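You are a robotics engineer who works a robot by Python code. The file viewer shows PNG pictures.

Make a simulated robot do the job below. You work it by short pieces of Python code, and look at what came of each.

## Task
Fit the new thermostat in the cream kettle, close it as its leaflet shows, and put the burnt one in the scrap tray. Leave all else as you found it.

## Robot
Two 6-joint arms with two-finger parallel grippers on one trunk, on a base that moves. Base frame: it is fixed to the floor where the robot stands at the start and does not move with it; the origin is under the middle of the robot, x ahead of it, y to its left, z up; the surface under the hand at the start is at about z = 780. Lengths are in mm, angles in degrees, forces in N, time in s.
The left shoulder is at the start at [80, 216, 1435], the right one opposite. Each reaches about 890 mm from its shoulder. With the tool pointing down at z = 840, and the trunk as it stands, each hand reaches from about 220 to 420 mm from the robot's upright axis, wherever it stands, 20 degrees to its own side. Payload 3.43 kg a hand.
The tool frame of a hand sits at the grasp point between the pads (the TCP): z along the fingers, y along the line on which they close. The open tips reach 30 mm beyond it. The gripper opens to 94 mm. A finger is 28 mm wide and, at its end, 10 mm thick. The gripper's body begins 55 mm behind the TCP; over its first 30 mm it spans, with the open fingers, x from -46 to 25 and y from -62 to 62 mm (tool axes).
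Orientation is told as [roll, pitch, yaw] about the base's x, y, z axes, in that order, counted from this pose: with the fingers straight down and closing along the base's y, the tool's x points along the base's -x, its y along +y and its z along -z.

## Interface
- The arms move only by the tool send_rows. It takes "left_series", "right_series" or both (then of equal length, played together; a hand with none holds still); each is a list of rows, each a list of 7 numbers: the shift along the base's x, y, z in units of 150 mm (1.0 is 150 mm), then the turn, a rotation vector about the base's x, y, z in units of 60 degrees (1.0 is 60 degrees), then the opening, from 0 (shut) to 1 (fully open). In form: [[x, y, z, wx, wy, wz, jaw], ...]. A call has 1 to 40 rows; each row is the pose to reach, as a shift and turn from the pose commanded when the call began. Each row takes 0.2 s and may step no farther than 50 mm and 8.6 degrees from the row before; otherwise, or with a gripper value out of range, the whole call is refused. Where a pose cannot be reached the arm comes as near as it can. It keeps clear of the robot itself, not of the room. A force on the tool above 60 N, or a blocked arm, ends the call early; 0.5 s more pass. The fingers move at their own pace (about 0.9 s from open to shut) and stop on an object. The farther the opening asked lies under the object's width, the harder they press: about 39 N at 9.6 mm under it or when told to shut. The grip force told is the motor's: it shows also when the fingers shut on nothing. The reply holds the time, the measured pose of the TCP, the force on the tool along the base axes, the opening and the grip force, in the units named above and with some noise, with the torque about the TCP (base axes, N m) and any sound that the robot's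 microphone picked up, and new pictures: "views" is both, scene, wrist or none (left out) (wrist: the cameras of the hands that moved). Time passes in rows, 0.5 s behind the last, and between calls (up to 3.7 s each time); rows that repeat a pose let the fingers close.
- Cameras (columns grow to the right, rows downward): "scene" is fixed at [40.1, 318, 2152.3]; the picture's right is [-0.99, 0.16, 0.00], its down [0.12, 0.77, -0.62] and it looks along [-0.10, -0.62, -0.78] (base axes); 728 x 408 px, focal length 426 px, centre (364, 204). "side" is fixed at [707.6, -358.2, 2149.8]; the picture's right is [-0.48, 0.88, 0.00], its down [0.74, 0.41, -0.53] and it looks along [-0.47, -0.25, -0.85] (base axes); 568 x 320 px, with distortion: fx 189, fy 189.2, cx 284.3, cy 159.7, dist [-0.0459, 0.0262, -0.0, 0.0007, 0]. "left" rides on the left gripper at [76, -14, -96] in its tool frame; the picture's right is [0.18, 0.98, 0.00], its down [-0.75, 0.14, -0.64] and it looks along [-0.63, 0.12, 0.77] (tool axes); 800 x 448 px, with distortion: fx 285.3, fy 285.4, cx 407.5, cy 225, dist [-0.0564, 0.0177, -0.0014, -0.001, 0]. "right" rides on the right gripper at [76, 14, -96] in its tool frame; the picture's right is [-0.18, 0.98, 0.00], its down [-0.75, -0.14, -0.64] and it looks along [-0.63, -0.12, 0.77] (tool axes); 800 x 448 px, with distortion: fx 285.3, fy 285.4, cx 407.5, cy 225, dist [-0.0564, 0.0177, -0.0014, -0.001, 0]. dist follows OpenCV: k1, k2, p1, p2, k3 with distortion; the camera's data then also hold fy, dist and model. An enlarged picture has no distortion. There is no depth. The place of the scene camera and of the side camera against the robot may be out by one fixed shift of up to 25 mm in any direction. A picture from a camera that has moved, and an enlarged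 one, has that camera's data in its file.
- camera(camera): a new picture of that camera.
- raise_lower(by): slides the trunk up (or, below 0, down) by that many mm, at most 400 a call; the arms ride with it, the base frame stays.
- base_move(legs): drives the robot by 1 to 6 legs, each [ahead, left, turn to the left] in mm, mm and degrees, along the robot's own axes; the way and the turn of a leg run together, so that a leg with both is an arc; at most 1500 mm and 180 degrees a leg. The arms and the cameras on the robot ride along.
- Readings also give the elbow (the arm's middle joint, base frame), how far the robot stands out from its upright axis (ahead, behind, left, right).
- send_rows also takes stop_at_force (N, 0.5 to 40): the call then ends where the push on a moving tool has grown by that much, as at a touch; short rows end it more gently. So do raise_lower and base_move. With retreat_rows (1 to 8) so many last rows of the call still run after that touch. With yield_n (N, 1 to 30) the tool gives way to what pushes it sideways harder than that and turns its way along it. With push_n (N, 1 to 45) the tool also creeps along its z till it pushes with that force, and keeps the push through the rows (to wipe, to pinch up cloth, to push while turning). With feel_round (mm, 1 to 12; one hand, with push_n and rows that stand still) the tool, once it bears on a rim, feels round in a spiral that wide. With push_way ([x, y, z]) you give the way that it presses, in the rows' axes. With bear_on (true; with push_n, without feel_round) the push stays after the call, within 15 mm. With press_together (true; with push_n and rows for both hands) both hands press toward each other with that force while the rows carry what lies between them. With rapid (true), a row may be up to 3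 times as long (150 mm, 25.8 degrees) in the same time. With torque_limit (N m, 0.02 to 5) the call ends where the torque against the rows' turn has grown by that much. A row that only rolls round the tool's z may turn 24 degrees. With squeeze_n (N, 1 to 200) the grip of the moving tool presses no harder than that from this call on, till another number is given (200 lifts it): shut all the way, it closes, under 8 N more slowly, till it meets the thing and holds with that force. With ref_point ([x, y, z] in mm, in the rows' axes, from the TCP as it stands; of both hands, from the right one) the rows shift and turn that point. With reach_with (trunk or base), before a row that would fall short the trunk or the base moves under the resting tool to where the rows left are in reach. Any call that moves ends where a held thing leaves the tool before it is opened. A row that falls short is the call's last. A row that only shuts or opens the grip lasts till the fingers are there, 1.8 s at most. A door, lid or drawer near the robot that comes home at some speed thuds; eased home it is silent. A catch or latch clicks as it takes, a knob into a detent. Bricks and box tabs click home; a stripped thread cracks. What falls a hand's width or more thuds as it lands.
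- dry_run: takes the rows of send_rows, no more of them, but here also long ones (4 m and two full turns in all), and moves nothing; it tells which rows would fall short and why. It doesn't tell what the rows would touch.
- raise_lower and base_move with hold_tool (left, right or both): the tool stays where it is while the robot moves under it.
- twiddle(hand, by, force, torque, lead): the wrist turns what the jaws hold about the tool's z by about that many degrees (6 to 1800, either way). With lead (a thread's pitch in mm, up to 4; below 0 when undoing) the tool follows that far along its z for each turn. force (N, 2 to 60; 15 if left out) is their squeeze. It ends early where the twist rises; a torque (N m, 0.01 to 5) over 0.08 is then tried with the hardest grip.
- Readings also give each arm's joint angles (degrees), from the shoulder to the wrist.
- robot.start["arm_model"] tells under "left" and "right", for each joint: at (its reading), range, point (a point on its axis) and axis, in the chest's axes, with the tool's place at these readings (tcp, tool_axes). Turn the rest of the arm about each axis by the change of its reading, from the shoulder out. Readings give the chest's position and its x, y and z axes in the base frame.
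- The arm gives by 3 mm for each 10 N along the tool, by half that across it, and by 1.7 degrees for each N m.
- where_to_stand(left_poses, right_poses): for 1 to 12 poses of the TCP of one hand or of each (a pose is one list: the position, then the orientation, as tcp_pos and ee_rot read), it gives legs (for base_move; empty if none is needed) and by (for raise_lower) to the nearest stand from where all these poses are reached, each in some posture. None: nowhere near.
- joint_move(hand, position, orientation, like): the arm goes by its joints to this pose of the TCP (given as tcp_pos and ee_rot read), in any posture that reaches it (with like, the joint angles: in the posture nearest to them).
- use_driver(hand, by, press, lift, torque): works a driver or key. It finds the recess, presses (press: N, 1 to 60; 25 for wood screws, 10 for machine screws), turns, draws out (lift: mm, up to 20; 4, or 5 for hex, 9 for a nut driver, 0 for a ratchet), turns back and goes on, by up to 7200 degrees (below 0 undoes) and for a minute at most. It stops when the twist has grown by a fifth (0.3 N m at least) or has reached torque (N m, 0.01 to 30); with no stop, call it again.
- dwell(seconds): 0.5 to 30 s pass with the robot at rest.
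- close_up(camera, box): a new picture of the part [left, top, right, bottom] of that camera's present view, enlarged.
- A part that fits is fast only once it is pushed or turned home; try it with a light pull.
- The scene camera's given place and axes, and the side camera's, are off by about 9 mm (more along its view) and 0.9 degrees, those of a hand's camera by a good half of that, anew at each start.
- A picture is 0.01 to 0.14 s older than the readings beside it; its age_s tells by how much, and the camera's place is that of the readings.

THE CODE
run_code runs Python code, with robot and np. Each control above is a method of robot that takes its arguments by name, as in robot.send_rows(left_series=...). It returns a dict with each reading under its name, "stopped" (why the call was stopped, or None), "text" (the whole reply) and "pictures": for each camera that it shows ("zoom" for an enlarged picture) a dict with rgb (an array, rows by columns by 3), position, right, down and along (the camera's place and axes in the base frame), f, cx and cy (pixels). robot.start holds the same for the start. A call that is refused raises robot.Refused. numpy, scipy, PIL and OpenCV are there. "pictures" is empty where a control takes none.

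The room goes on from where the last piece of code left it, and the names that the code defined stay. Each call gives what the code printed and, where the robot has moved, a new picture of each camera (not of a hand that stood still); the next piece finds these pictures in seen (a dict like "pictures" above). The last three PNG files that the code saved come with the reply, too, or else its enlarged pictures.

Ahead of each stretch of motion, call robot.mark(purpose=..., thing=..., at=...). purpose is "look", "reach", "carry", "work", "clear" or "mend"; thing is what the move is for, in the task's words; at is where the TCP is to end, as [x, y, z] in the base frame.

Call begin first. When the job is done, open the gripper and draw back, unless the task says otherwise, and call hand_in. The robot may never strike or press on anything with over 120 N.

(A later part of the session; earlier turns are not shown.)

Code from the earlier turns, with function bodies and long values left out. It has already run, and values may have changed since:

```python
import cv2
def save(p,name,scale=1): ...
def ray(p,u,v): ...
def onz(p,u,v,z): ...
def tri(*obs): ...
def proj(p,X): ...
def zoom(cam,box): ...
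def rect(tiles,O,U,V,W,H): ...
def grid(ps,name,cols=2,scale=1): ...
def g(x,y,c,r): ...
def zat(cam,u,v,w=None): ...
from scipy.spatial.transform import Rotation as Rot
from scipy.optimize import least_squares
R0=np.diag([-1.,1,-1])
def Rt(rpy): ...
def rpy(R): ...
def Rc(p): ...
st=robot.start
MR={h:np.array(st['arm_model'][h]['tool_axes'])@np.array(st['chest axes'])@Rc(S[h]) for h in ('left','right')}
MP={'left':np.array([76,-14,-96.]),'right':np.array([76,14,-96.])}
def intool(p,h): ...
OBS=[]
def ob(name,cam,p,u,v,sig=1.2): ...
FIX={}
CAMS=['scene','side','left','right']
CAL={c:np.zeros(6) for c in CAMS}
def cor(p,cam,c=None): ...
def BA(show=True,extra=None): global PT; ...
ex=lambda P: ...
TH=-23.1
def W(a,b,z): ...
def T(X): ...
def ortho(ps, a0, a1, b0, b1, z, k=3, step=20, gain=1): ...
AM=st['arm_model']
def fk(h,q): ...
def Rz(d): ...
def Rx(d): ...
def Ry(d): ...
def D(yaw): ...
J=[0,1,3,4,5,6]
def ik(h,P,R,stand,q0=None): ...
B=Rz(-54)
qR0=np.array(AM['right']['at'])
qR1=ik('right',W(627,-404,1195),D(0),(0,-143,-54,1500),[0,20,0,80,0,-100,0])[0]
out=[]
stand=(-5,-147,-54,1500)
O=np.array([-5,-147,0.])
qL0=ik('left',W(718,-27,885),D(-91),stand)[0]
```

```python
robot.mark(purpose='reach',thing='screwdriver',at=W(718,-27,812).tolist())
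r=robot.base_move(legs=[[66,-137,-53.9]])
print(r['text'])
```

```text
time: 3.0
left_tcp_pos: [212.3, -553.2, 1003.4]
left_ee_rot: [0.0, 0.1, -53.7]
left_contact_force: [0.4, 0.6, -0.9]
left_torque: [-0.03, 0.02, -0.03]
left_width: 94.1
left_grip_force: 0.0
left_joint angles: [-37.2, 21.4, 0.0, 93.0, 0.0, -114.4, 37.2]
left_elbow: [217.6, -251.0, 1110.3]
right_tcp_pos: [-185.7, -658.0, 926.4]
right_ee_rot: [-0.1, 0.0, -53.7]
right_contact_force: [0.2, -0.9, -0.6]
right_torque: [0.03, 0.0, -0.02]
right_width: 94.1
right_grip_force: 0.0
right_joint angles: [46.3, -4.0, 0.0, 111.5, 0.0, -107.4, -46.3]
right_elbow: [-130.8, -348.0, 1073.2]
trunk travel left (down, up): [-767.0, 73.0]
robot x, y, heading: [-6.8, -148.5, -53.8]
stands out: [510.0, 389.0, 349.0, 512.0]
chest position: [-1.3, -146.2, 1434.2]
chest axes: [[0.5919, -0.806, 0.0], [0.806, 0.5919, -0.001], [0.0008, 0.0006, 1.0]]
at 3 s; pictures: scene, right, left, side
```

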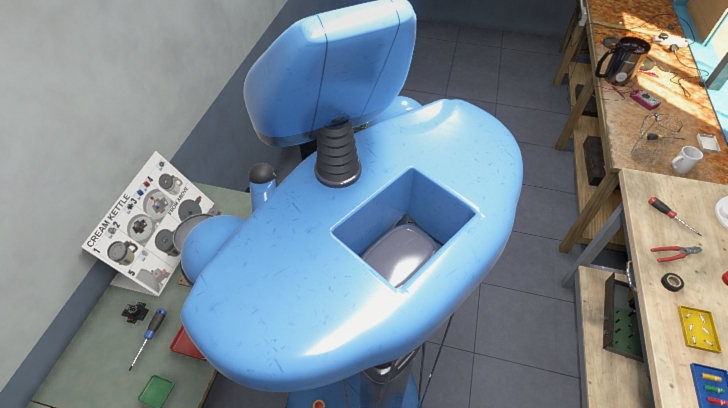

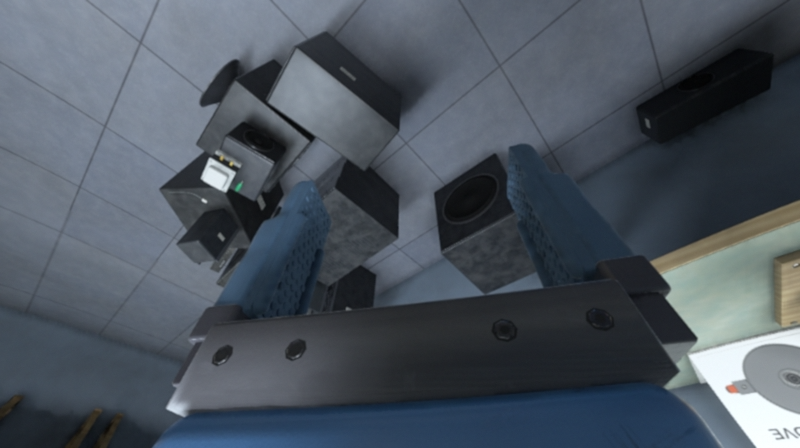

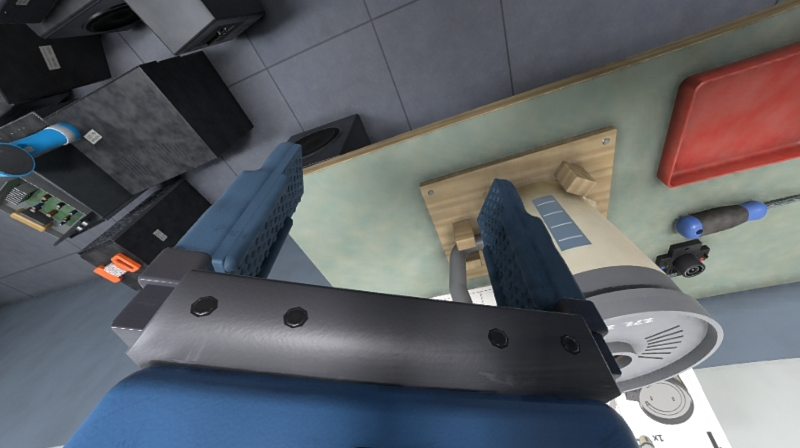

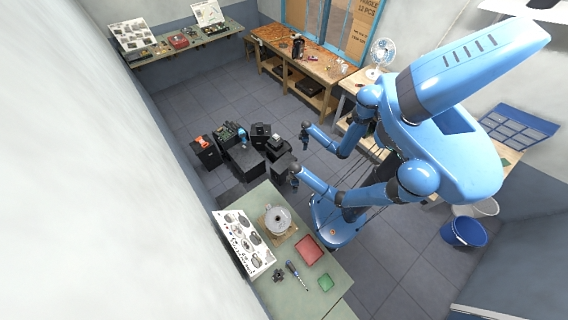

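```python
def crops(cam,names,name='a.png',pts=None,half=40,k=5):
    base=robot.camera(camera=cam)['pictures'][cam];ims=[];Z={}
    for n in names:
        X=(pts or PT)[n];u,v=proj(cor(base,cam),X);z=zat(cam,u,v);u,v=proj(cor(z,cam),X)
        c=cv2.getRectSubPix(z['rgb'],(2*half,2*half),(float(u),float(v)));c=cv2.resize(c,None,fx=k,fy=k,interpolation=cv2.INTER_CUBIC);m=half*k
        cv2.drawMarker(c,(m,m),(255,255,0),cv2.MARKER_CROSS,14,1);cv2.putText(c,n,(4,16),0,.6,(255,255,0),1);ims.append(c);Z[n]=(cam,z,u,v,len(ims)-1,half,k)
    grid(ims,name,cols=4);return Z
def pick(Z,n,x,y,sig=1.5):
    cam,z,u,v,i,half,k=Z[n];m=half*k;ob(n,cam,z,u+(x-2*m*(i%4)-m)/k,v+(y-2*m*(i//4)-m)/k,sig)
Z=crops('left',['bs_nl','bs_nr','dh','pin','bd','h1'])
def camtcp(p,h):
    R=Rc(p)@MR[h].T;return np.array(p['position'])-R@MP[h],R
for h in('left','right'): P,R=camtcp(seen[h],h);print(h,P,rpy(R),R.T@(P-r[h+'_tcp_pos']))
from scipy.interpolate import PchipInterpolator,CubicSpline
CMD={h:[np.array(r[h+'_tcp_pos']),Rt(r[h+'_ee_rot']),94.] for h in('left','right')}
def dense(h,wps):
    P0,Rs,j0=CMD[h];L=[np.r_[0,0,0,0,0,0,j0]];R=Rs;j=j0
    for w in wps:
        R=R if len(w)<2 or w[1] is None else w[1];j=j if len(w)<3 or w[2] is None else w[2]
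        L.append(np.r_[np.asarray(w[0])-P0,Rot.from_matrix(R@Rs.T).as_rotvec(degrees=True),j])
    L=np.array(L);d=np.diff(L,axis=0)
    s=np.r_[0,np.cumsum(np.maximum(np.maximum(np.linalg.norm(d[:,:3],axis=1),np.linalg.norm(d[:,3:6],axis=1)*5.8),1e-3))]
    Q=PchipInterpolator(s,L)(np.linspace(0,s[-1],600));d=np.diff(Q,axis=0)
    return Q,np.r_[0,np.cumsum(np.maximum(np.linalg.norm(d[:,:3],axis=1),np.linalg.norm(d[:,3:6],axis=1)*5.8)+1e-9)]
def prof(n):
    w=np.minimum(np.minimum(np.arange(n)+.7,(n-1-np.arange(n))+.5)/2.5,1);return np.cumsum(w)/w.sum(),w.max()/w.sum()
def plan(v=44,n=None,**hw):
    DS={h:dense(h,w) for h,w in hw.items()}
    if n is None:
        n=1
        while prof(n)[1]*max(s[-1] for Q,s in DS.values())>v: n+=1
    out={}
    for h,(Q,s) in DS.items():
        t=prof(n)[0]*s[-1];M=np.stack([np.interp(t,s,Q[:,i]) for i in range(7)],1)/[150,150,150,60,60,60,94];M[:,6]=M[:,6].clip(0,1);out[h+'_series']=M.tolist()
    return out
def brief(r,hs=('left','right')):
    if r['stopped']: print('STOPPED',r['stopped'])
    for h in hs: print(h,'T',T(r[h+'_tcp_pos']),'rot',r[h+'_ee_rot'],'F',T(r[h+'_contact_force']),'M',T(r[h+'_torque']),'w',r[h+'_width'],r[h+'_grip_force'],'q',r[h+'_joint angles'])
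    print('t',r['time'],'chest',r['chest position'],[l for l in r['text'].split('\n') if l.split(':')[0] not in st])
def sync(r,h): CMD[h][0]=np.array(r[h+'_tcp_pos']);CMD[h][1]=Rt(r[h+'_ee_rot'])
def go(left=None,right=None,v=44,n=None,tail=None,**kw):
    global last
    hw={h:w for h,w in(('left',left),('right',right)) if w};rows=plan(v,n,**hw)
    for j in (tail or []):
        for h in hw:
            row=list(rows[h+'_series'][-1]);jj=j.get(h) if isinstance(j,dict) else j
            if jj is not None: row[6]=jj/94
            rows[h+'_series'].append(row)
    last=r=robot.send_rows(**rows,**kw)
    for h in hw:
        e=np.array(rows[h+'_series'][-1]);CMD[h]=[CMD[h][0]+150*e[:3],Rot.from_rotvec(60*e[3:6],degrees=True).as_matrix()@CMD[h][1],e[6]*94]
        if r['stopped'] or 'push_n' in kw or 'yield_n' in kw: sync(r,h)
    brief(r,hw);return r
def dry(**hw): 
    p=plan(**hw);print(len(list(p.values())[0]),'rows',robot.dry_run(**p)['text'])
wl=[(W(425,-300,955),D(-48),80),(W(520,-130,925),D(-70),65),(W(718.3,-27,875),D(-91),55)]
dry(left=wl)
```

```text
left [ 210.98 -553.39 1003.52] [  0.1    0.   -53.63] [ 0.63 -1.18 -0.13]
right [-186.19 -658.07  926.98] [ -0.13   0.11 -53.62] [ 0.23 -0.43 -0.58]
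16 rows every row is in reach
at 3 s; pictures: scene, side, a.png
```

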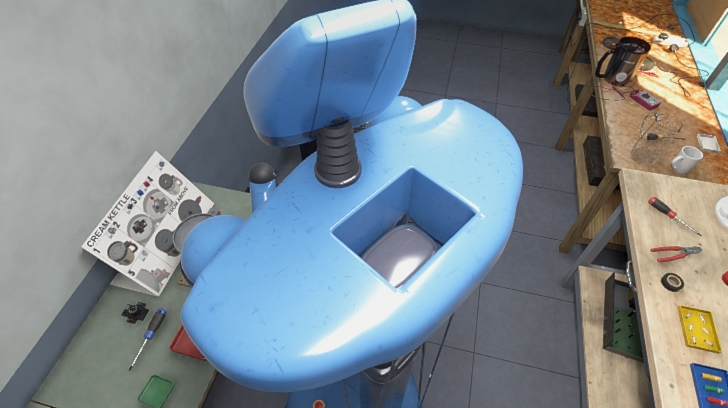

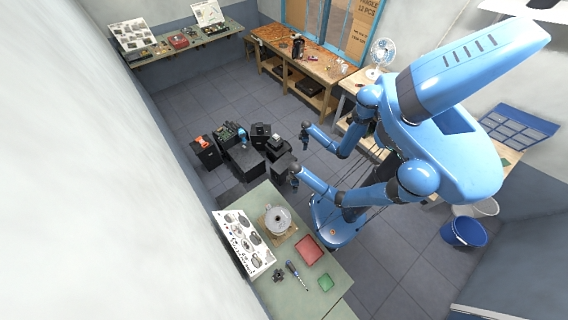

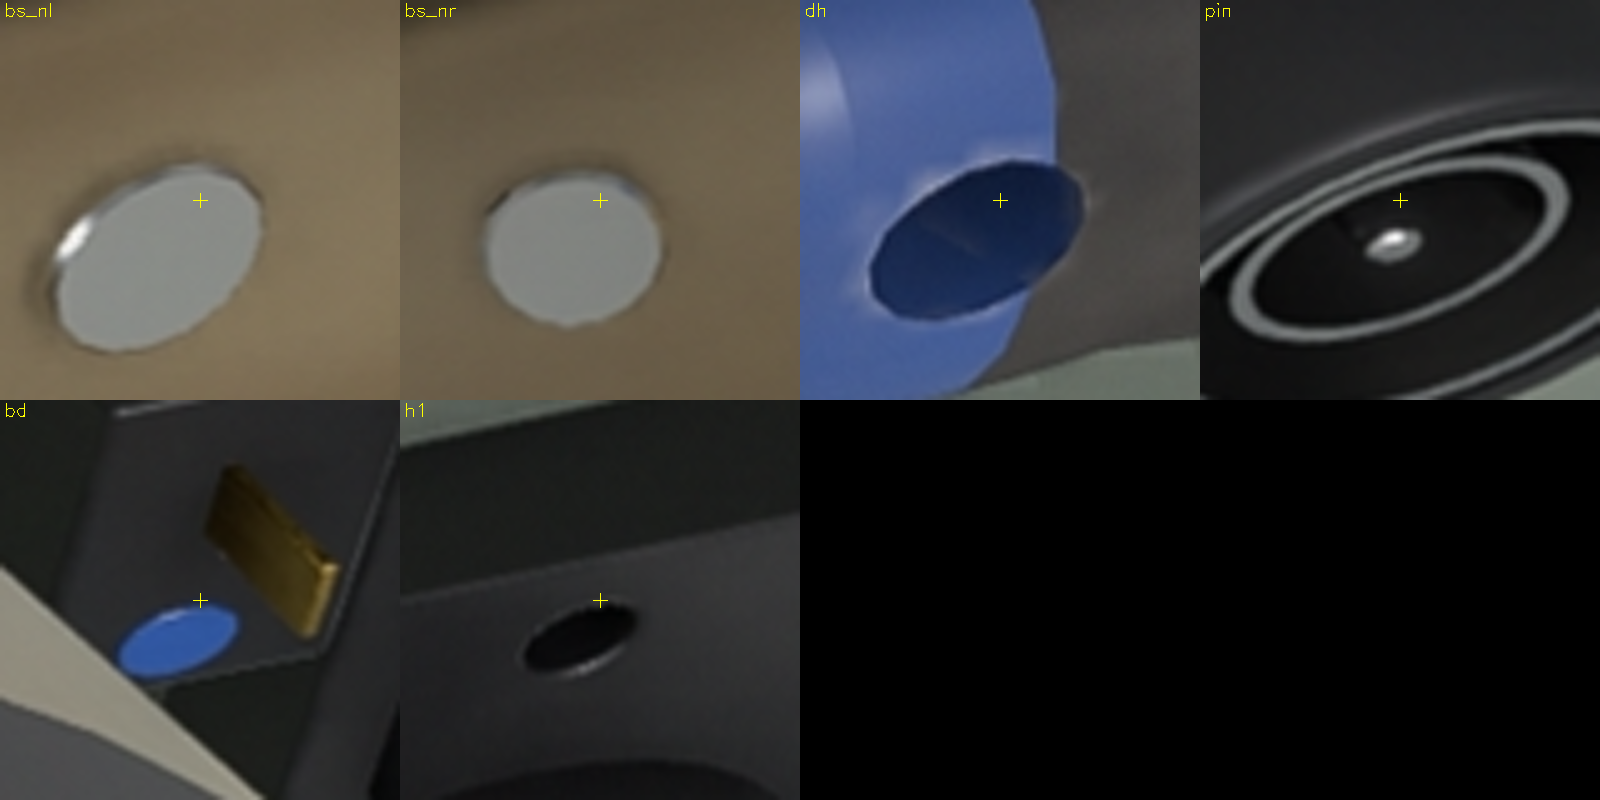

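```python
for n,x,y in(('bs_nl',160,262),('bs_nr',573,252),('dh',977,240),('pin',1394,246),('bd',178,641),('h1',580,640)): pick(Z,n,x,y)
def vkey(c,p): return (c,)+tuple(np.round(p['position'],2)) if c in('left','right') and p['position'][2]>0 else None
VW={}
def BA(show=True,extra=None):
    global PT
    names=sorted({o[0] for o in OBS if o[0] not in FIX});vs=sorted({vkey(o[1],o[2]) for o in OBS}-{None});k0=24+3*len(names)
    x0=np.concatenate([CAL[c] for c in CAMS]+[PT[n] if n in PT else tri(*[(cor(o[2],o[1]),o[3],o[4]) for o in OBS if o[0]==n])[0] for n in names]+[np.zeros(6*len(vs)+2)])
    pre=[(n,c,np.array(p['position']),Rc(p),p['f'],np.array([u-p['cx'],v-p['cy']]),s,vs.index(vkey(c,p)) if vkey(c,p) else None) for n,c,p,u,v,s in OBS]
    def res(x):
        cal={c:x[6*i:6*i+6] for i,c in enumerate(CAMS)};P={k:v+[np.sign(v[0])*x[-2],np.sign(v[1])*x[-1],0] for k,v in FIX.items()};P.update({n:x[24+3*i:27+3*i] for i,n in enumerate(names)})
        V=x[k0:-2].reshape(-1,6);r=[]
        for n,c,o,R,f,uv,s,vi in pre:
            cc=cal[c]+(V[vi] if vi is not None else 0);X=((P[n]-o)@R-cc[:3])@cv2.Rodrigues(np.radians(cc[3:]))[0];r.append((f*X[:2]/X[2]-uv)/s)
        for c in CAMS: r.append(cal[c]/([15]*3+[.7]*3 if c in('scene','side') else [3.5]*3+[.4]*3))
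        r.append((V/([.8]*3+[.1]*3)).ravel());r.append(x[-2:]/.5)
        if extra: r.append(np.array(extra(P)))
        return np.concatenate(r)
    o=least_squares(res,x0,x_scale='jac');x=o.x;sd=np.sqrt(np.diag(np.linalg.inv(o.jac.T@o.jac)))
    for i,c in enumerate(CAMS): CAL[c]=x[6*i:6*i+6];print(c,CAL[c],sd[6*i:6*i+6])
    PT.update({n:x[24+3*i:27+3*i] for i,n in enumerate(names)});print('finger',x[-2:])
    for i,k in enumerate(vs): VW[k]=x[k0+6*i:k0+6*i+6]
    for i,n in enumerate(names):
        if show is True or n in show: print(n,T(PT[n]),sd[24+3*i:27+3*i])
    print([(b[0],b[1],o.fun[2*i:2*i+2].round(1)) for i,b in enumerate(OBS) if np.abs(o.fun[2*i:2*i+2]).max()>1.5])
BA(['dh','pin','screw','tc','bs_nl','bs_nr'],ex)
dd=T(PT['dh'])-[714.37,-95.51,810.24];print(dd)
wl[-1]=(W(718.3+dd[0],-27+dd[1],875),D(-91),55)
robot.mark(purpose='reach',thing='screwdriver',at=W(718,-27,813).tolist())
r=go(left=wl)
Z=crops('left',['dh','pin','rd','bd','h1','h2'])
```

```text
scene [-8.8   9.09 13.29 -0.49  0.05 -0.04] [7.66 6.74 5.51 0.22 0.28 0.2 ]
side [ 9.75 10.28 14.32  0.39 -0.08  0.11] [8.48 6.15 4.78 0.28 0.33 0.22]
left [ 5.05 -1.53  0.74  0.03  0.02 -0.3 ] [0.49 0.72 1.3  0.25 0.15 0.12]
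right [-1.93 -2.65  3.46  0.15 -0.04 -0.02] [0.77 0.78 1.32 0.28 0.26 0.16]
finger [-0.44  0.51]
bs_nl [ 539.11 -223.98  791.44] [1.35 0.89 1.81]
bs_nr [ 539.19 -435.19  791.43] [1.28 1.28 1.81]
dh [714.01 -95.84 810.78] [1.77 1.2  1.66]
pin [804.43 -81.   811.1 ] [2.02 1.38 1.76]
screw [ 627.   -404.94  987.85] [1.69 2.23 3.14]
tc [467.77 234.93 780.05] [1.84 1.59 2.43]
[]
[-0.36 -0.33  0.54]
left T [716.37 -28.64 875.7 ] rot [0.0, -0.1, -114.2] F [ 0.8  -0.09  0.9 ] M [-0.01  0.03 -0.03] w 55.8 0.1 q [26.2, 21.4, 0.0, 69.9, 0.1, -91.2, -86.7]
t 6.6 chest [-4.2, -147.0, 1435.2] ["left joints allow a turn about the tool's z of: [80.0, -250.0]"]
at 7 s; pictures: scene, left, side, a.png
```

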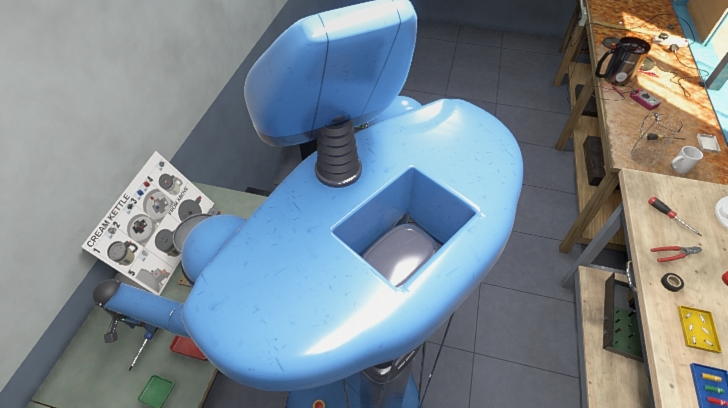

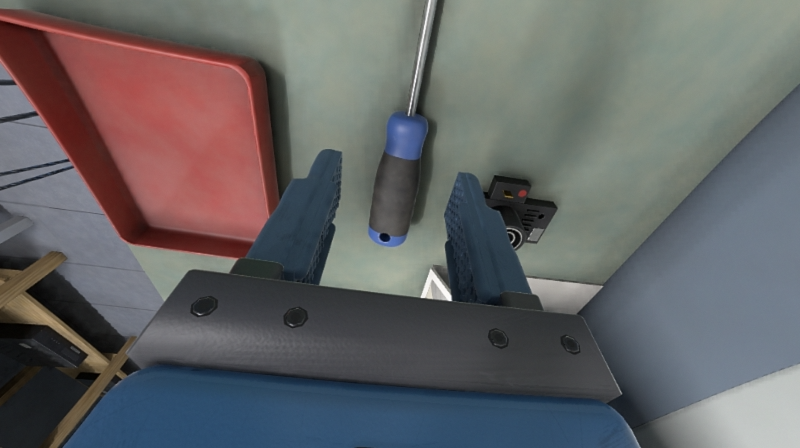

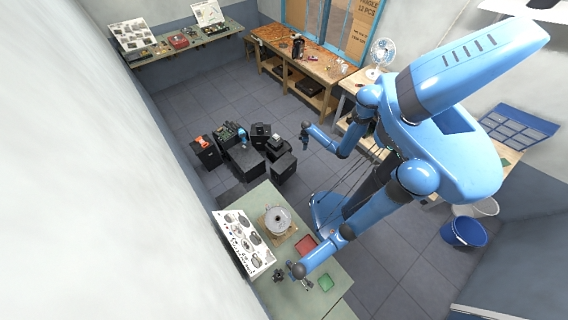

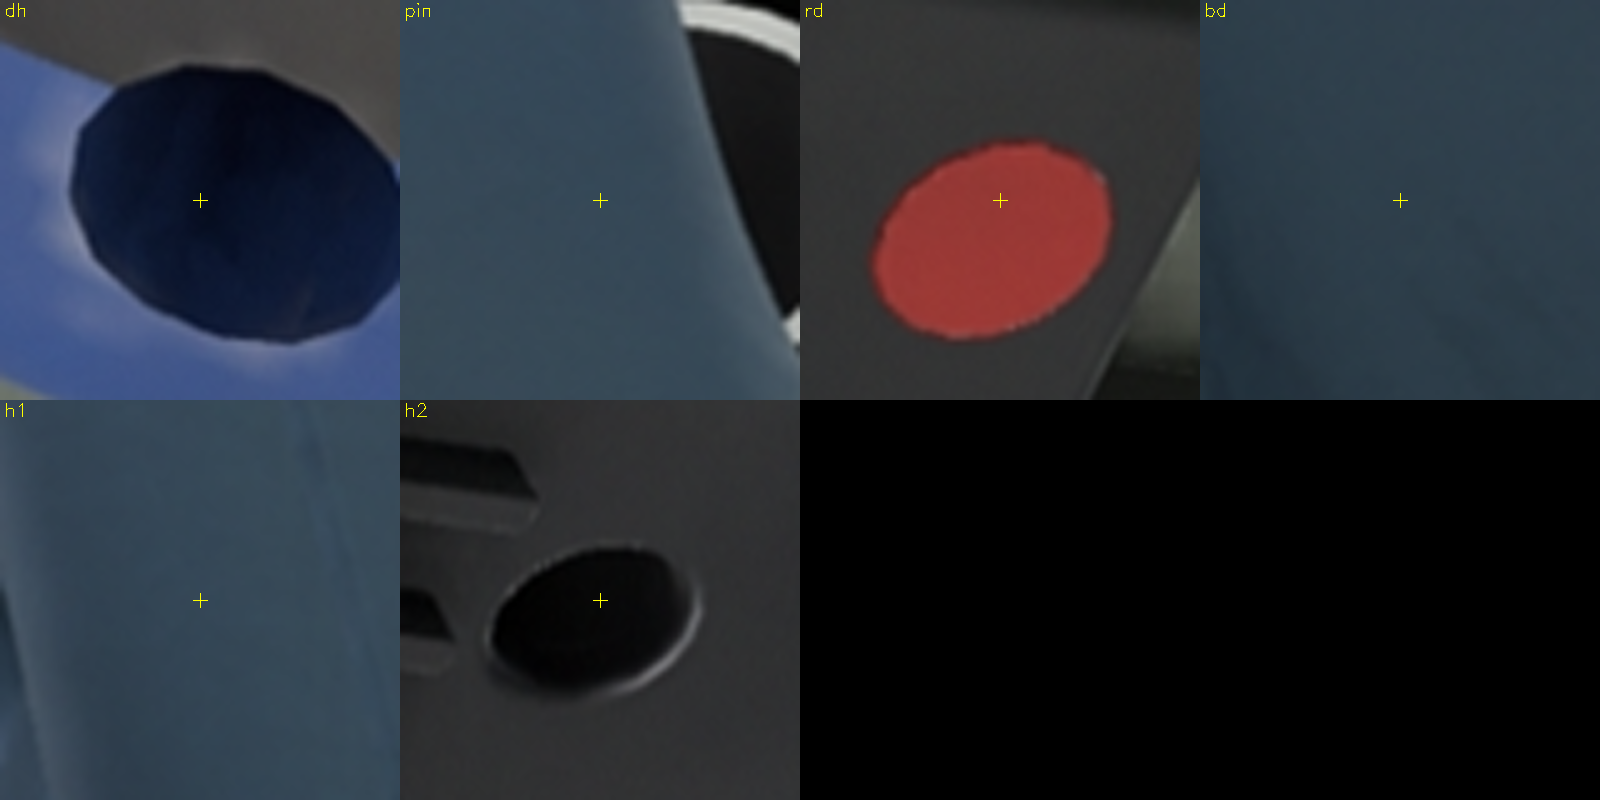

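```python
for n,x,y in(('dh',240,204),('rd',993,240),('h2',594,621)): pick(Z,n,x,y,2)
BA(['dh','pin','screw','tc'],ex)
NS={'left':1,'right':1}
def fuse(r,h,pic=None,cap=10):
    ms=[(np.array(r[h+'_tcp_pos']),Rt(r[h+'_ee_rot']))]
    pic=pic or r['pictures'].get(h)
    if pic: ms.append(camtcp(pic,h))
    for P,R in ms:
        NS[h]=min(NS[h]+1,cap);CMD[h][0]=CMD[h][0]+(P-CMD[h][0])/NS[h]
        CMD[h][1]=Rot.from_rotvec(Rot.from_matrix(R@CMD[h][1].T).as_rotvec()/NS[h]).as_matrix()@CMD[h][1]
    print(h,'est',T(CMD[h][0]),rpy(CMD[h][1]),[T(m[0]) for m in ms])
fuse(r,'left');print(T(camtcp(seen['left'],'left')[0]))
dd=T(PT['dh'])-[714.37,-95.51,810.24];print(dd)
PDRV=W(718.3+dd[0],-27+dd[1],813.5)
r=go(left=[(PDRV,D(-91),50)],v=25,tail=[0,0])
```

```text
scene [-10.72   9.89  12.79  -0.47   0.13   0.02] [6.95 6.59 4.93 0.22 0.26 0.17]
side [ 7.52 10.46 14.06  0.41  0.01  0.13] [8.29 5.93 4.12 0.27 0.32 0.21]
left [ 5.19 -1.47  0.55  0.04 -0.04 -0.28] [0.46 0.61 1.15 0.21 0.13 0.11]
right [-1.8  -2.57  3.41  0.18 -0.1   0.02] [0.75 0.75 1.17 0.27 0.25 0.16]
finger [-0.43  0.55]
dh [714.59 -96.44 810.3 ] [0.78 0.86 1.21]
pin [804.89 -81.78 810.72] [0.95 1.   1.41]
screw [ 627.14 -405.61  987.45] [1.3 2.  3. ]
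tc [468.06 234.85 779.78] [1.38 1.4  2.34]
[]
left est [717.16 -27.98 875.35] [  -0.     -0.05 -114.15] [array([716.37, -28.64, 875.7 ])]
[715.63 -28.1  874.46]
[ 0.22 -0.93  0.06]
left T [719.89 -28.98 813.9 ] rot [-0.1, -0.1, -114.2] F [ 0.2  -0.46  1.1 ] M [ 0.02  0.03 -0.05] w 27.6 38.6 q [26.1, 24.8, 0.0, 53.1, 0.1, -77.9, -86.5]
t 8.7 chest [-4.3, -146.9, 1435.3] ['left_mean force: [-0.19, 0.14, 1.16]', 'right_mean force: [0.28, -0.17, -0.14]', "left joints allow a turn about the tool's z of: [80.0, -250.0]"]
at 9 s; pictures: scene, left, side
```

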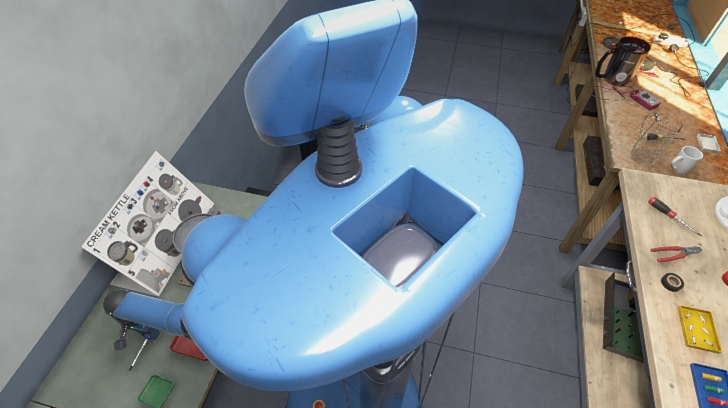

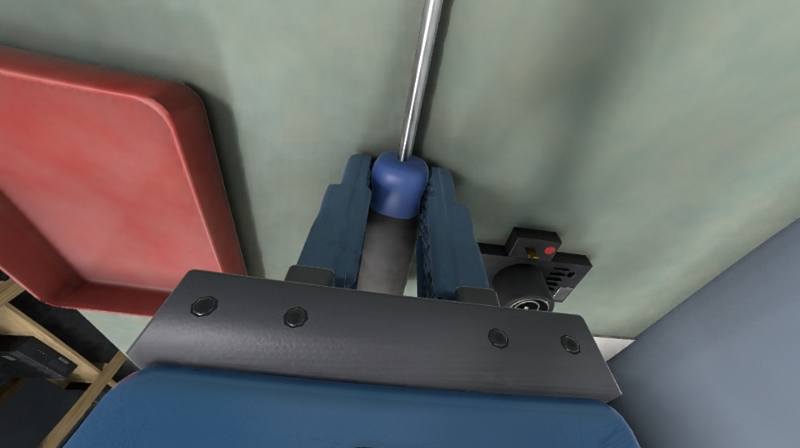

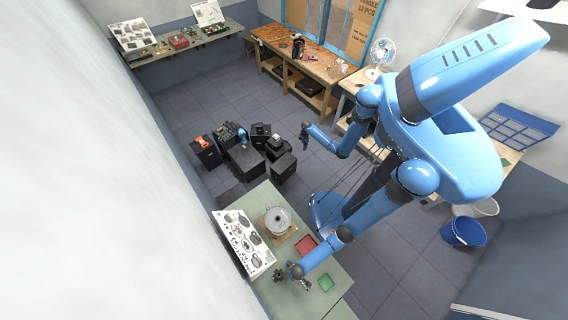

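```python
fuse(r,'left',seen['left']);G0=seen['left']
robot.mark(purpose='carry',thing='screwdriver',at=(PDRV+[0,0,68]).tolist())
def trunk(by,**kw):
    global last
    last=r=robot.raise_lower(by=by,**kw)
    for h in CMD:
        if kw.get('hold_tool') not in (h,'both'): CMD[h][0]=CMD[h][0]+[0,0,by]
        NS[h]=1;fuse(r,h,robot.camera(camera=h)['pictures'][h])
    brief(r);return r
r=trunk(68)
G1=robot.camera(camera='left')['pictures']['left']
def zpt(cam,X,w=None):
    base=robot.camera(camera=cam)['pictures'][cam];return zat(cam,*proj(cor(base,cam),X),w)
c1=zpt('scene',W(720,0,860));c2=zpt('side',W(720,0,860))
grid([G0,G1,c1,c2],'a.png')
```

```text
left est [718.85 -28.45 813.62] [  -0.04   -0.06 -114.1 ] [array([719.89, -28.98, 813.9 ]), array([718.46, -28.94, 813.57])]
left est [718.76 -28.92 881.03] [  -0.02   -0.05 -114.08] [array([718.38, -28.76, 880.7 ]), array([719.06, -29.55, 880.77])]
right est [  87.79 -678.65  993.62] [ -0.08   0.05 -53.67] [array([  88.46, -679.69,  992.6 ]), array([  87.57, -678.16,  993.85])]
left T [718.38 -28.76 880.7 ] rot [0.0, -0.1, -114.2] F [ 1.55 -0.32 -0.8 ] M [-0.01  0.02  0.01] w 27.6 39.2 q [26.2, 24.7, 0.0, 53.1, 0.1, -77.8, -86.6]
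right T [  88.46 -679.69  992.6 ] rot [0.0, 0.0, -53.7] F [-0.37 -0.16  0.1 ] M [ 0.   -0.01  0.02] w 94.1 0.0 q [46.3, -4.0, 0.0, 111.4, 0.0, -107.4, -46.4]
t 10.1 chest [-3.6, -148.3, 1502.9] []
at 10 s; pictures: scene, right, left, side, a.png
```

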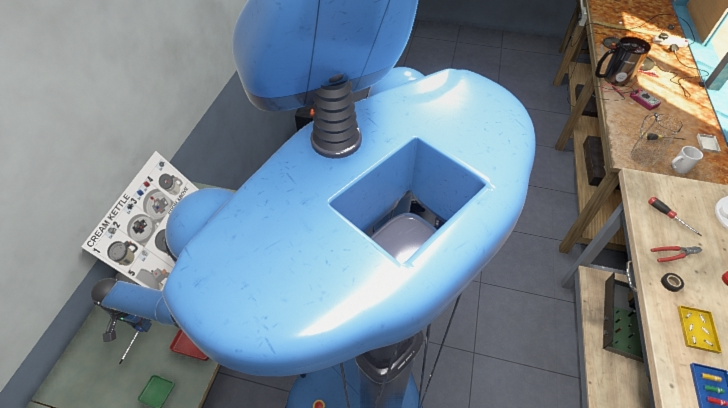

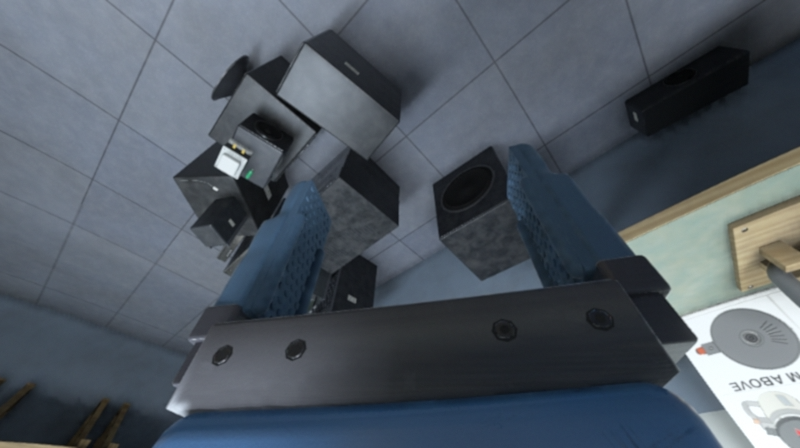

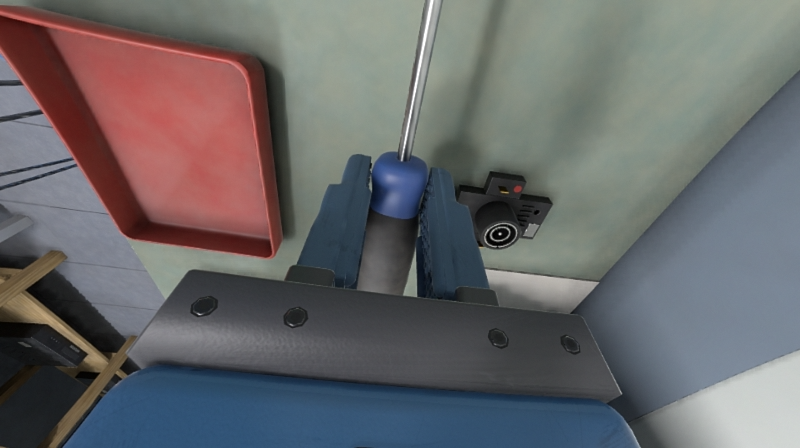

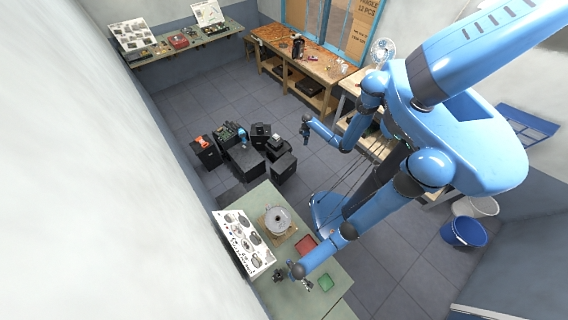

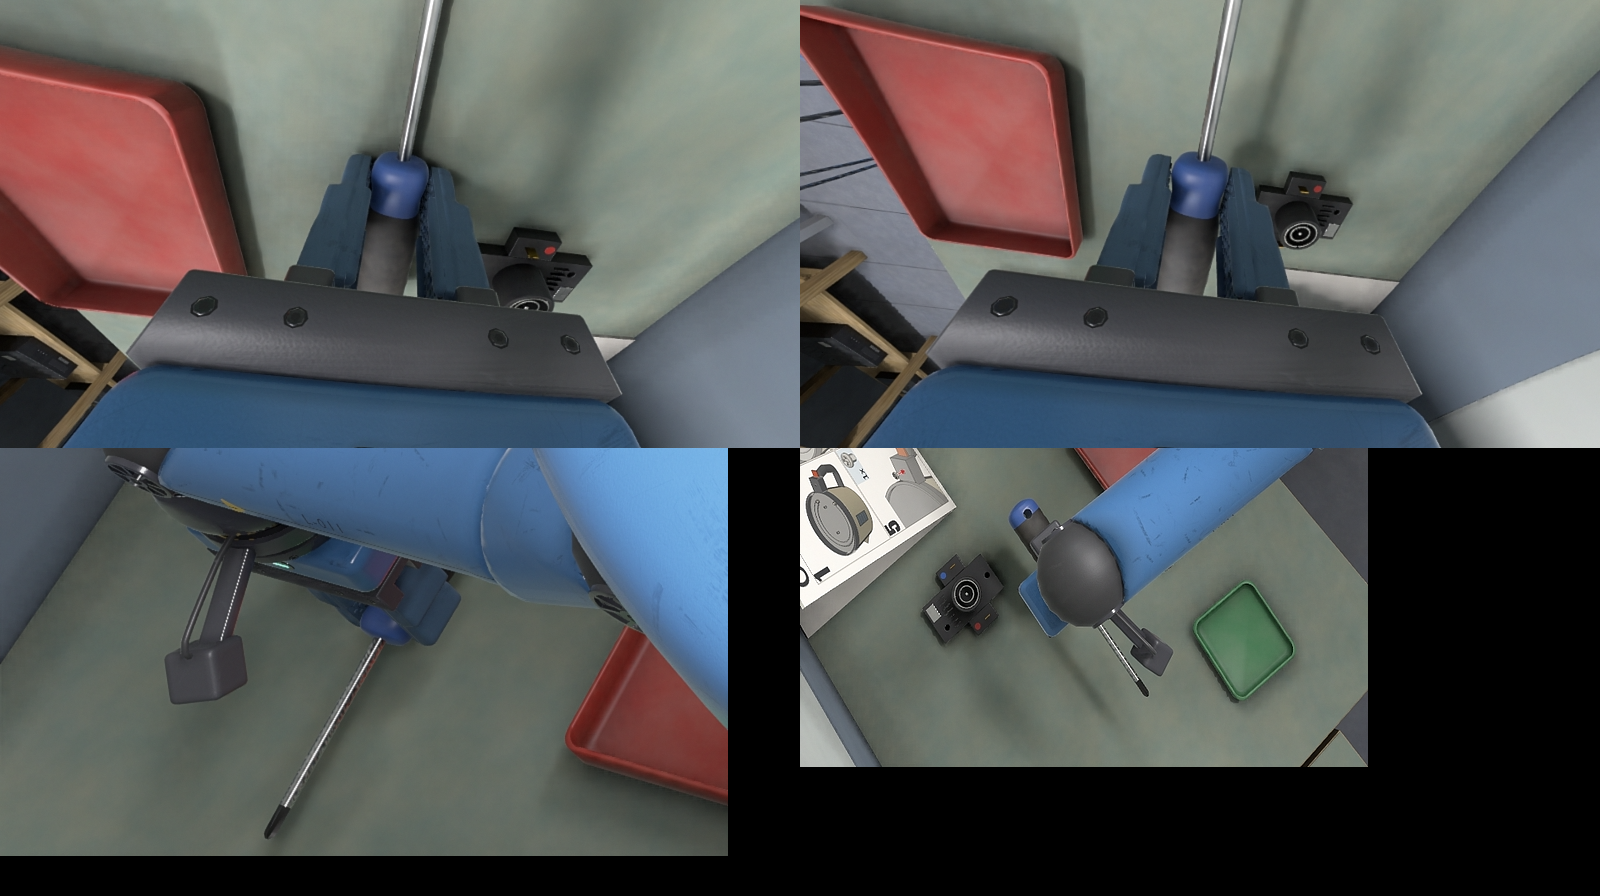

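```python
PL,RL=CMD['left'][:2]
tip,e=tri((cor(c1,'scene'),266.5,838-448),(cor(c2,'side'),1147.5-800,696-448));print('tip',RL.T@(tip-PL),e)
tb,e=tri((cor(c1,'scene'),284.5,806-448),(cor(c2,'side'),1139-800,682-448));print('black start',RL.T@(tb-PL),e)
def onplane(p,u,v,P,n):
    o,d=ray(p,u,v);return o+d*((P-o)@n)/(d@n)
print('root (scene)',RL.T@(onplane(cor(c1,'scene'),379,641-448,PL,RL[:,1])-PL))
print('butt (side)',RL.T@(onz(cor(c2,'side'),1019-800,502-448,864)-PL))
gl=cor(intool(G1,'left'),'left')
print('root (hand)',onz(gl,404.5,158,21),onz(gl,434,2,26))
DAX=np.array([np.cos(np.radians(3)),0,np.sin(np.radians(3))]);DP=np.array([0,0,21.])
def rpose(PL,RL,back):
    ax=RL@DAX;y=-(RL[:,2]-ax*(ax@RL[:,2]));y/=np.linalg.norm(y)
    return PL+RL@DP-(52+back)*ax,np.stack([np.cross(y,ax),y,ax],1)
B=Rz(-53.8);O=np.array([-4,-147.3,0])
HL_R=B@Rz(-90)@R0@Ry(-30)@Rx(-28);HL_P=O+B@np.array([500,270,1120])
PR,RR=rpose(HL_P,HL_R,85)
print(T(HL_P),T(PR),B.T@(PR-O))
wl=[(W(690,-50,980),D(-97)@Ry(-8)@Rx(-8),0),(HL_P,HL_R,0)]
wr=[(PR,RR,52)]
dry(left=wl,right=wr)
dry(left=wl,right=wr+[rpose(HL_P,HL_R,0)])
```

```text
tip [122.11  -1.82  29.53] [0.0, 0.0]
black start [107.64  -2.82  26.13] [1.0, 1.0]
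root (scene) [20.5   0.   26.37]
butt (side) [-81.39  -4.63  17.1 ]
root (hand) [20.43  0.01 21.  ] [76.99 -0.22 26.  ]
[ 621.88 -160.17 1120.  ] [ 563.86 -270.61 1177.83] [ 506.49  145.41 1177.83]
18 rows right hand would fall short: row 4, 5, 6, 7, 8, 9 (row 4: joint 5 at its end (1 is at the shoulder); short by 11.0 mm and 1.0 degrees; another posture of the arm reaches the last pose; with reach_with the robot looks for a place from which the rows are in reach)
20 rows right hand would fall short: row 3, 4, 5, 6, 7, 8, 9, 10, 11, 12, 13, 14, 15, 16, 17 (row 3: joint 5 at its end (1 is at the shoulder); short by 33.0 mm and 4.0 degrees; another posture of the arm reaches the last pose; with reach_with the robot looks for a place from which the rows are in reach)
at 10 s; pictures: scene, side
```

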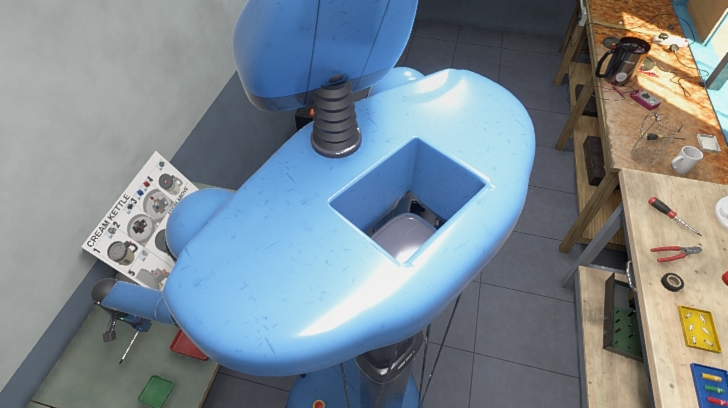

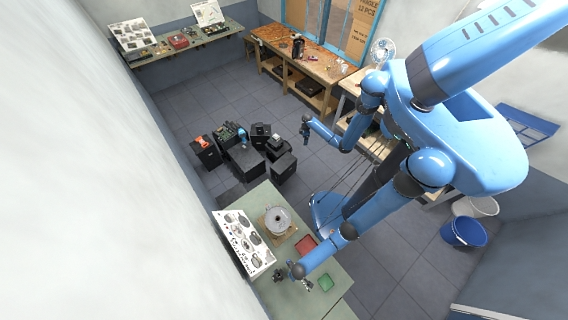

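```python
def jpath(h,P,R,jaw=None,k=4,q1=None):
    stand=(-4,-147.3,-53.8,last['chest position'][2])
    q0=np.array(last[h+'_joint angles']);q1,e=ik(h,P,R,stand,q0 if q1 is None else q1);print('to',q1,e)
    j0=CMD[h][2];jaw=j0 if jaw is None else jaw;w=[]
    for t in np.arange(1,k)/k:
        p,Rr,_=fk(h,q0+(q1-q0)*t);w.append((B@p+[stand[0],stand[1],stand[3]],Rot.from_matrix(B@Rr).as_matrix(),j0+(jaw-j0)*t))
    w.append((P,R,jaw));print([T(x[0]).round() for x in w]);return w
wr=jpath('right',PR,RR,52,q1=[-20,20,0,95,52,-83,0])
p=plan(left=wl,right=wr);t=robot.dry_run(**p)['text'];print(len(p['left_series']),t)
if t.startswith('every'):
    robot.mark(purpose='carry',thing='screwdriver (to the right hand)',at=HL_P.tolist())
    r=go(left=wl,right=wr);fuse(r,'left');fuse(r,'right')
    PL,RL=CMD['left'][:2]
    c1=zpt('right',PL+RL@DP,260);c2=zpt('side',PL+RL@DP);save(c1,'a.png',1.5);save(c2,'b.png',2)
```

```text
to [-24.  21.   0.  96.  50. -85.   8.] 0.0
[array([ 248., -676., 1017.]), array([ 403., -597., 1057.]), array([ 518., -454., 1112.]), array([ 564., -271., 1178.])]
20 every row is in reach
left T [ 622.89 -160.7  1120.3 ] rot [28.1, -30.0, -144.0] F [-0.54 -0.01 -1.1 ] M [ 0.    0.   -0.02] w 27.6 39.3 q [23.9, 4.4, 0.0, 116.7, 37.3, -100.4, -92.5]
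right T [ 562.79 -270.59 1177.7 ] rot [54.1, -24.0, -39.1] F [-0.25  1.09 -0.1 ] M [ 0.   -0.03  0.  ] w 54.1 0.1 q [-23.8, 20.2, 0.0, 97.0, 49.8, -85.4, 7.6]
t 14.7 chest [-3.4, -148.5, 1502.9] ["left joints allow a turn about the tool's z of: [80.0, -260.0]", "right joints allow a turn about the tool's z of: [160.0, -180.0]"]
left est [ 622.14 -160.3  1120.08] [  28.02  -30.   -143.85] [array([ 622.89, -160.7 , 1120.3 ])]
right est [ 563.59 -270.61 1177.8 ] [ 53.89 -23.99 -38.96] [array([ 562.79, -270.59, 1177.7 ])]
at 15 s; pictures: scene, right, left, side, a.png, b.png
```

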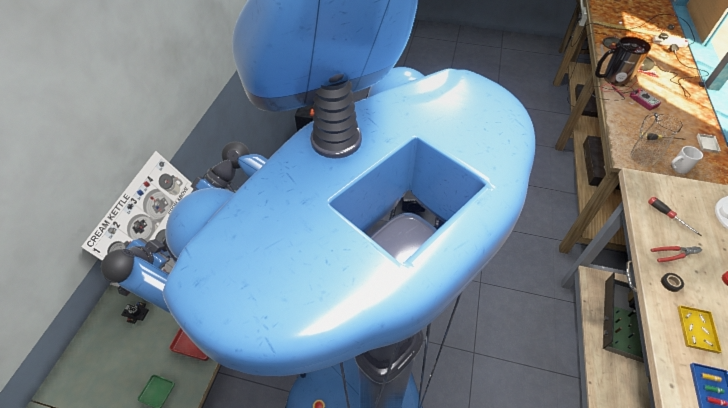

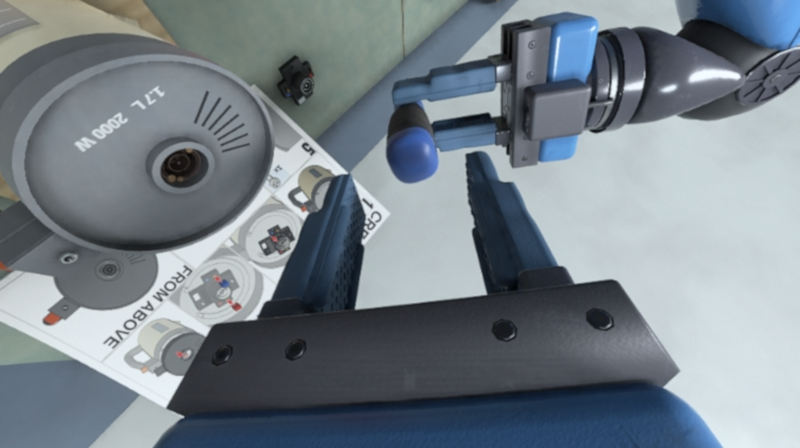

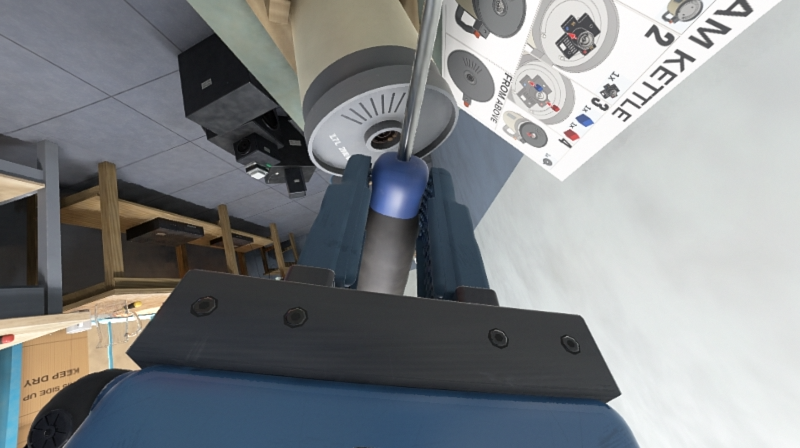

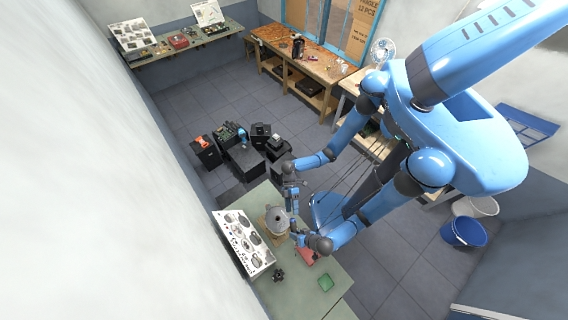

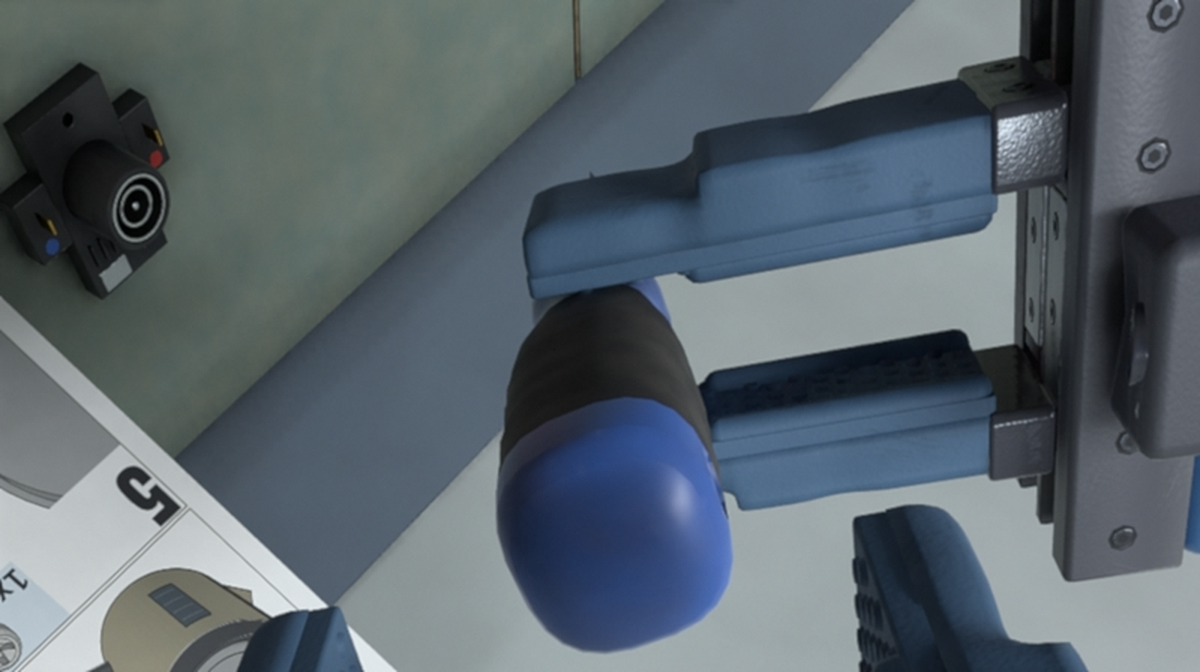

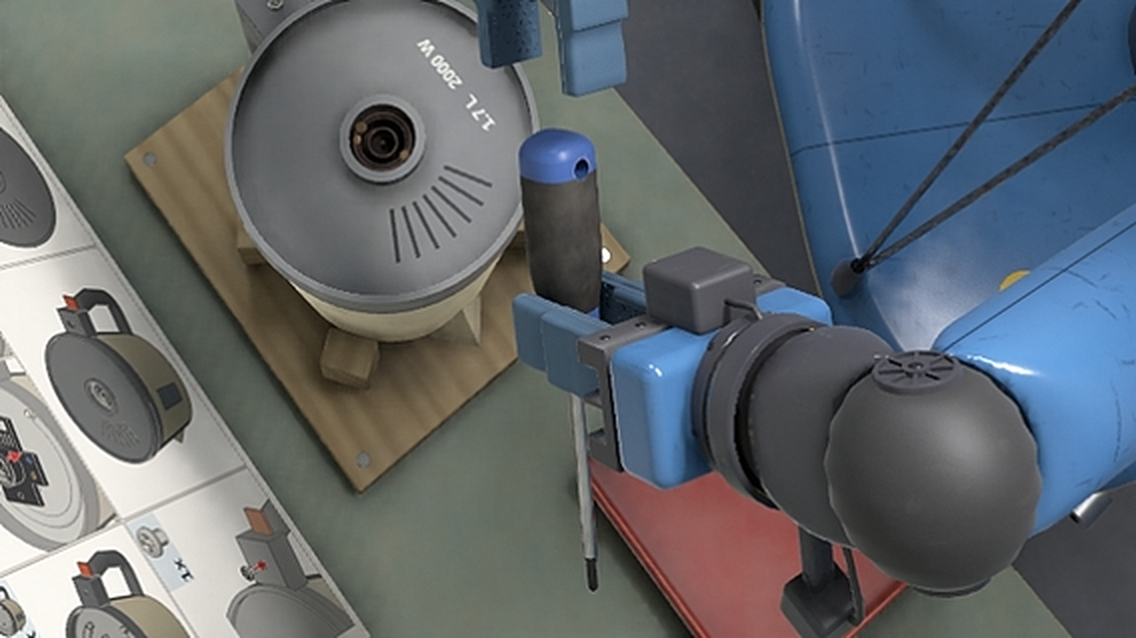

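```python
def draw(p,cam,polys,k=2,col=(255,255,0),raw=False):
    q=p if raw else cor(p,cam);im=cv2.resize(p['rgb'],None,fx=k,fy=k,interpolation=cv2.INTER_CUBIC)
    for P in polys:
        uv=(proj(q,np.atleast_2d(P))*k-.5)
        if len(uv)==1: cv2.drawMarker(im,tuple(int(round(x)) for x in uv[0]),col,cv2.MARKER_CROSS,12,1)
        else: cv2.polylines(im,[(uv*16).astype(np.int32)],False,col,1,cv2.LINE_AA,4)
    return im
def circ(C,R,rad): 
    t=np.linspace(0,2*np.pi,49)[:,None];return C+rad*(np.cos(t)*R[:,0]+np.sin(t)*R[:,1])
def atcmd(p,h):
    P,R=CMD[h][:2];q=dict(p);q['position']=P+R@MP[h];q['right'],q['down'],q['along']=(R@MR[h]).T;return q
for h in CMD: fuse(r,h,seen[h])
PRc,RRc=CMD['right'][:2];ax=RRc[:,2]
pol=[circ(PRc+ax*(55+16),RRc,16.3),circ(PRc+ax*(55+77),RRc,13),np.array([PRc+ax*55,PRc+ax*257])]
grid([draw(atcmd(c1,'right'),'right',pol,1.5),draw(c2,'side',pol,2)],'b.png',cols=1)
Z=crops('right',['screw','pin','rd','bd','h1','lfs','lf_l','lfc'],half=50,k=4)
Z2=crops('left',['lfs','lfr','screw'],'c.png',half=50,k=4)
```

```text
left est [ 622.32 -160.05 1120.05] [  28.08  -30.01 -143.91] [array([ 622.89, -160.7 , 1120.3 ]), array([ 622.5 , -158.38, 1119.67])]
right est [ 563.4  -270.64 1177.93] [ 53.96 -24.   -39.  ] [array([ 562.79, -270.59, 1177.7 ]), array([ 563.22, -270.8 , 1178.7 ])]
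at 15 s; pictures: b.png, a.png, c.png
```

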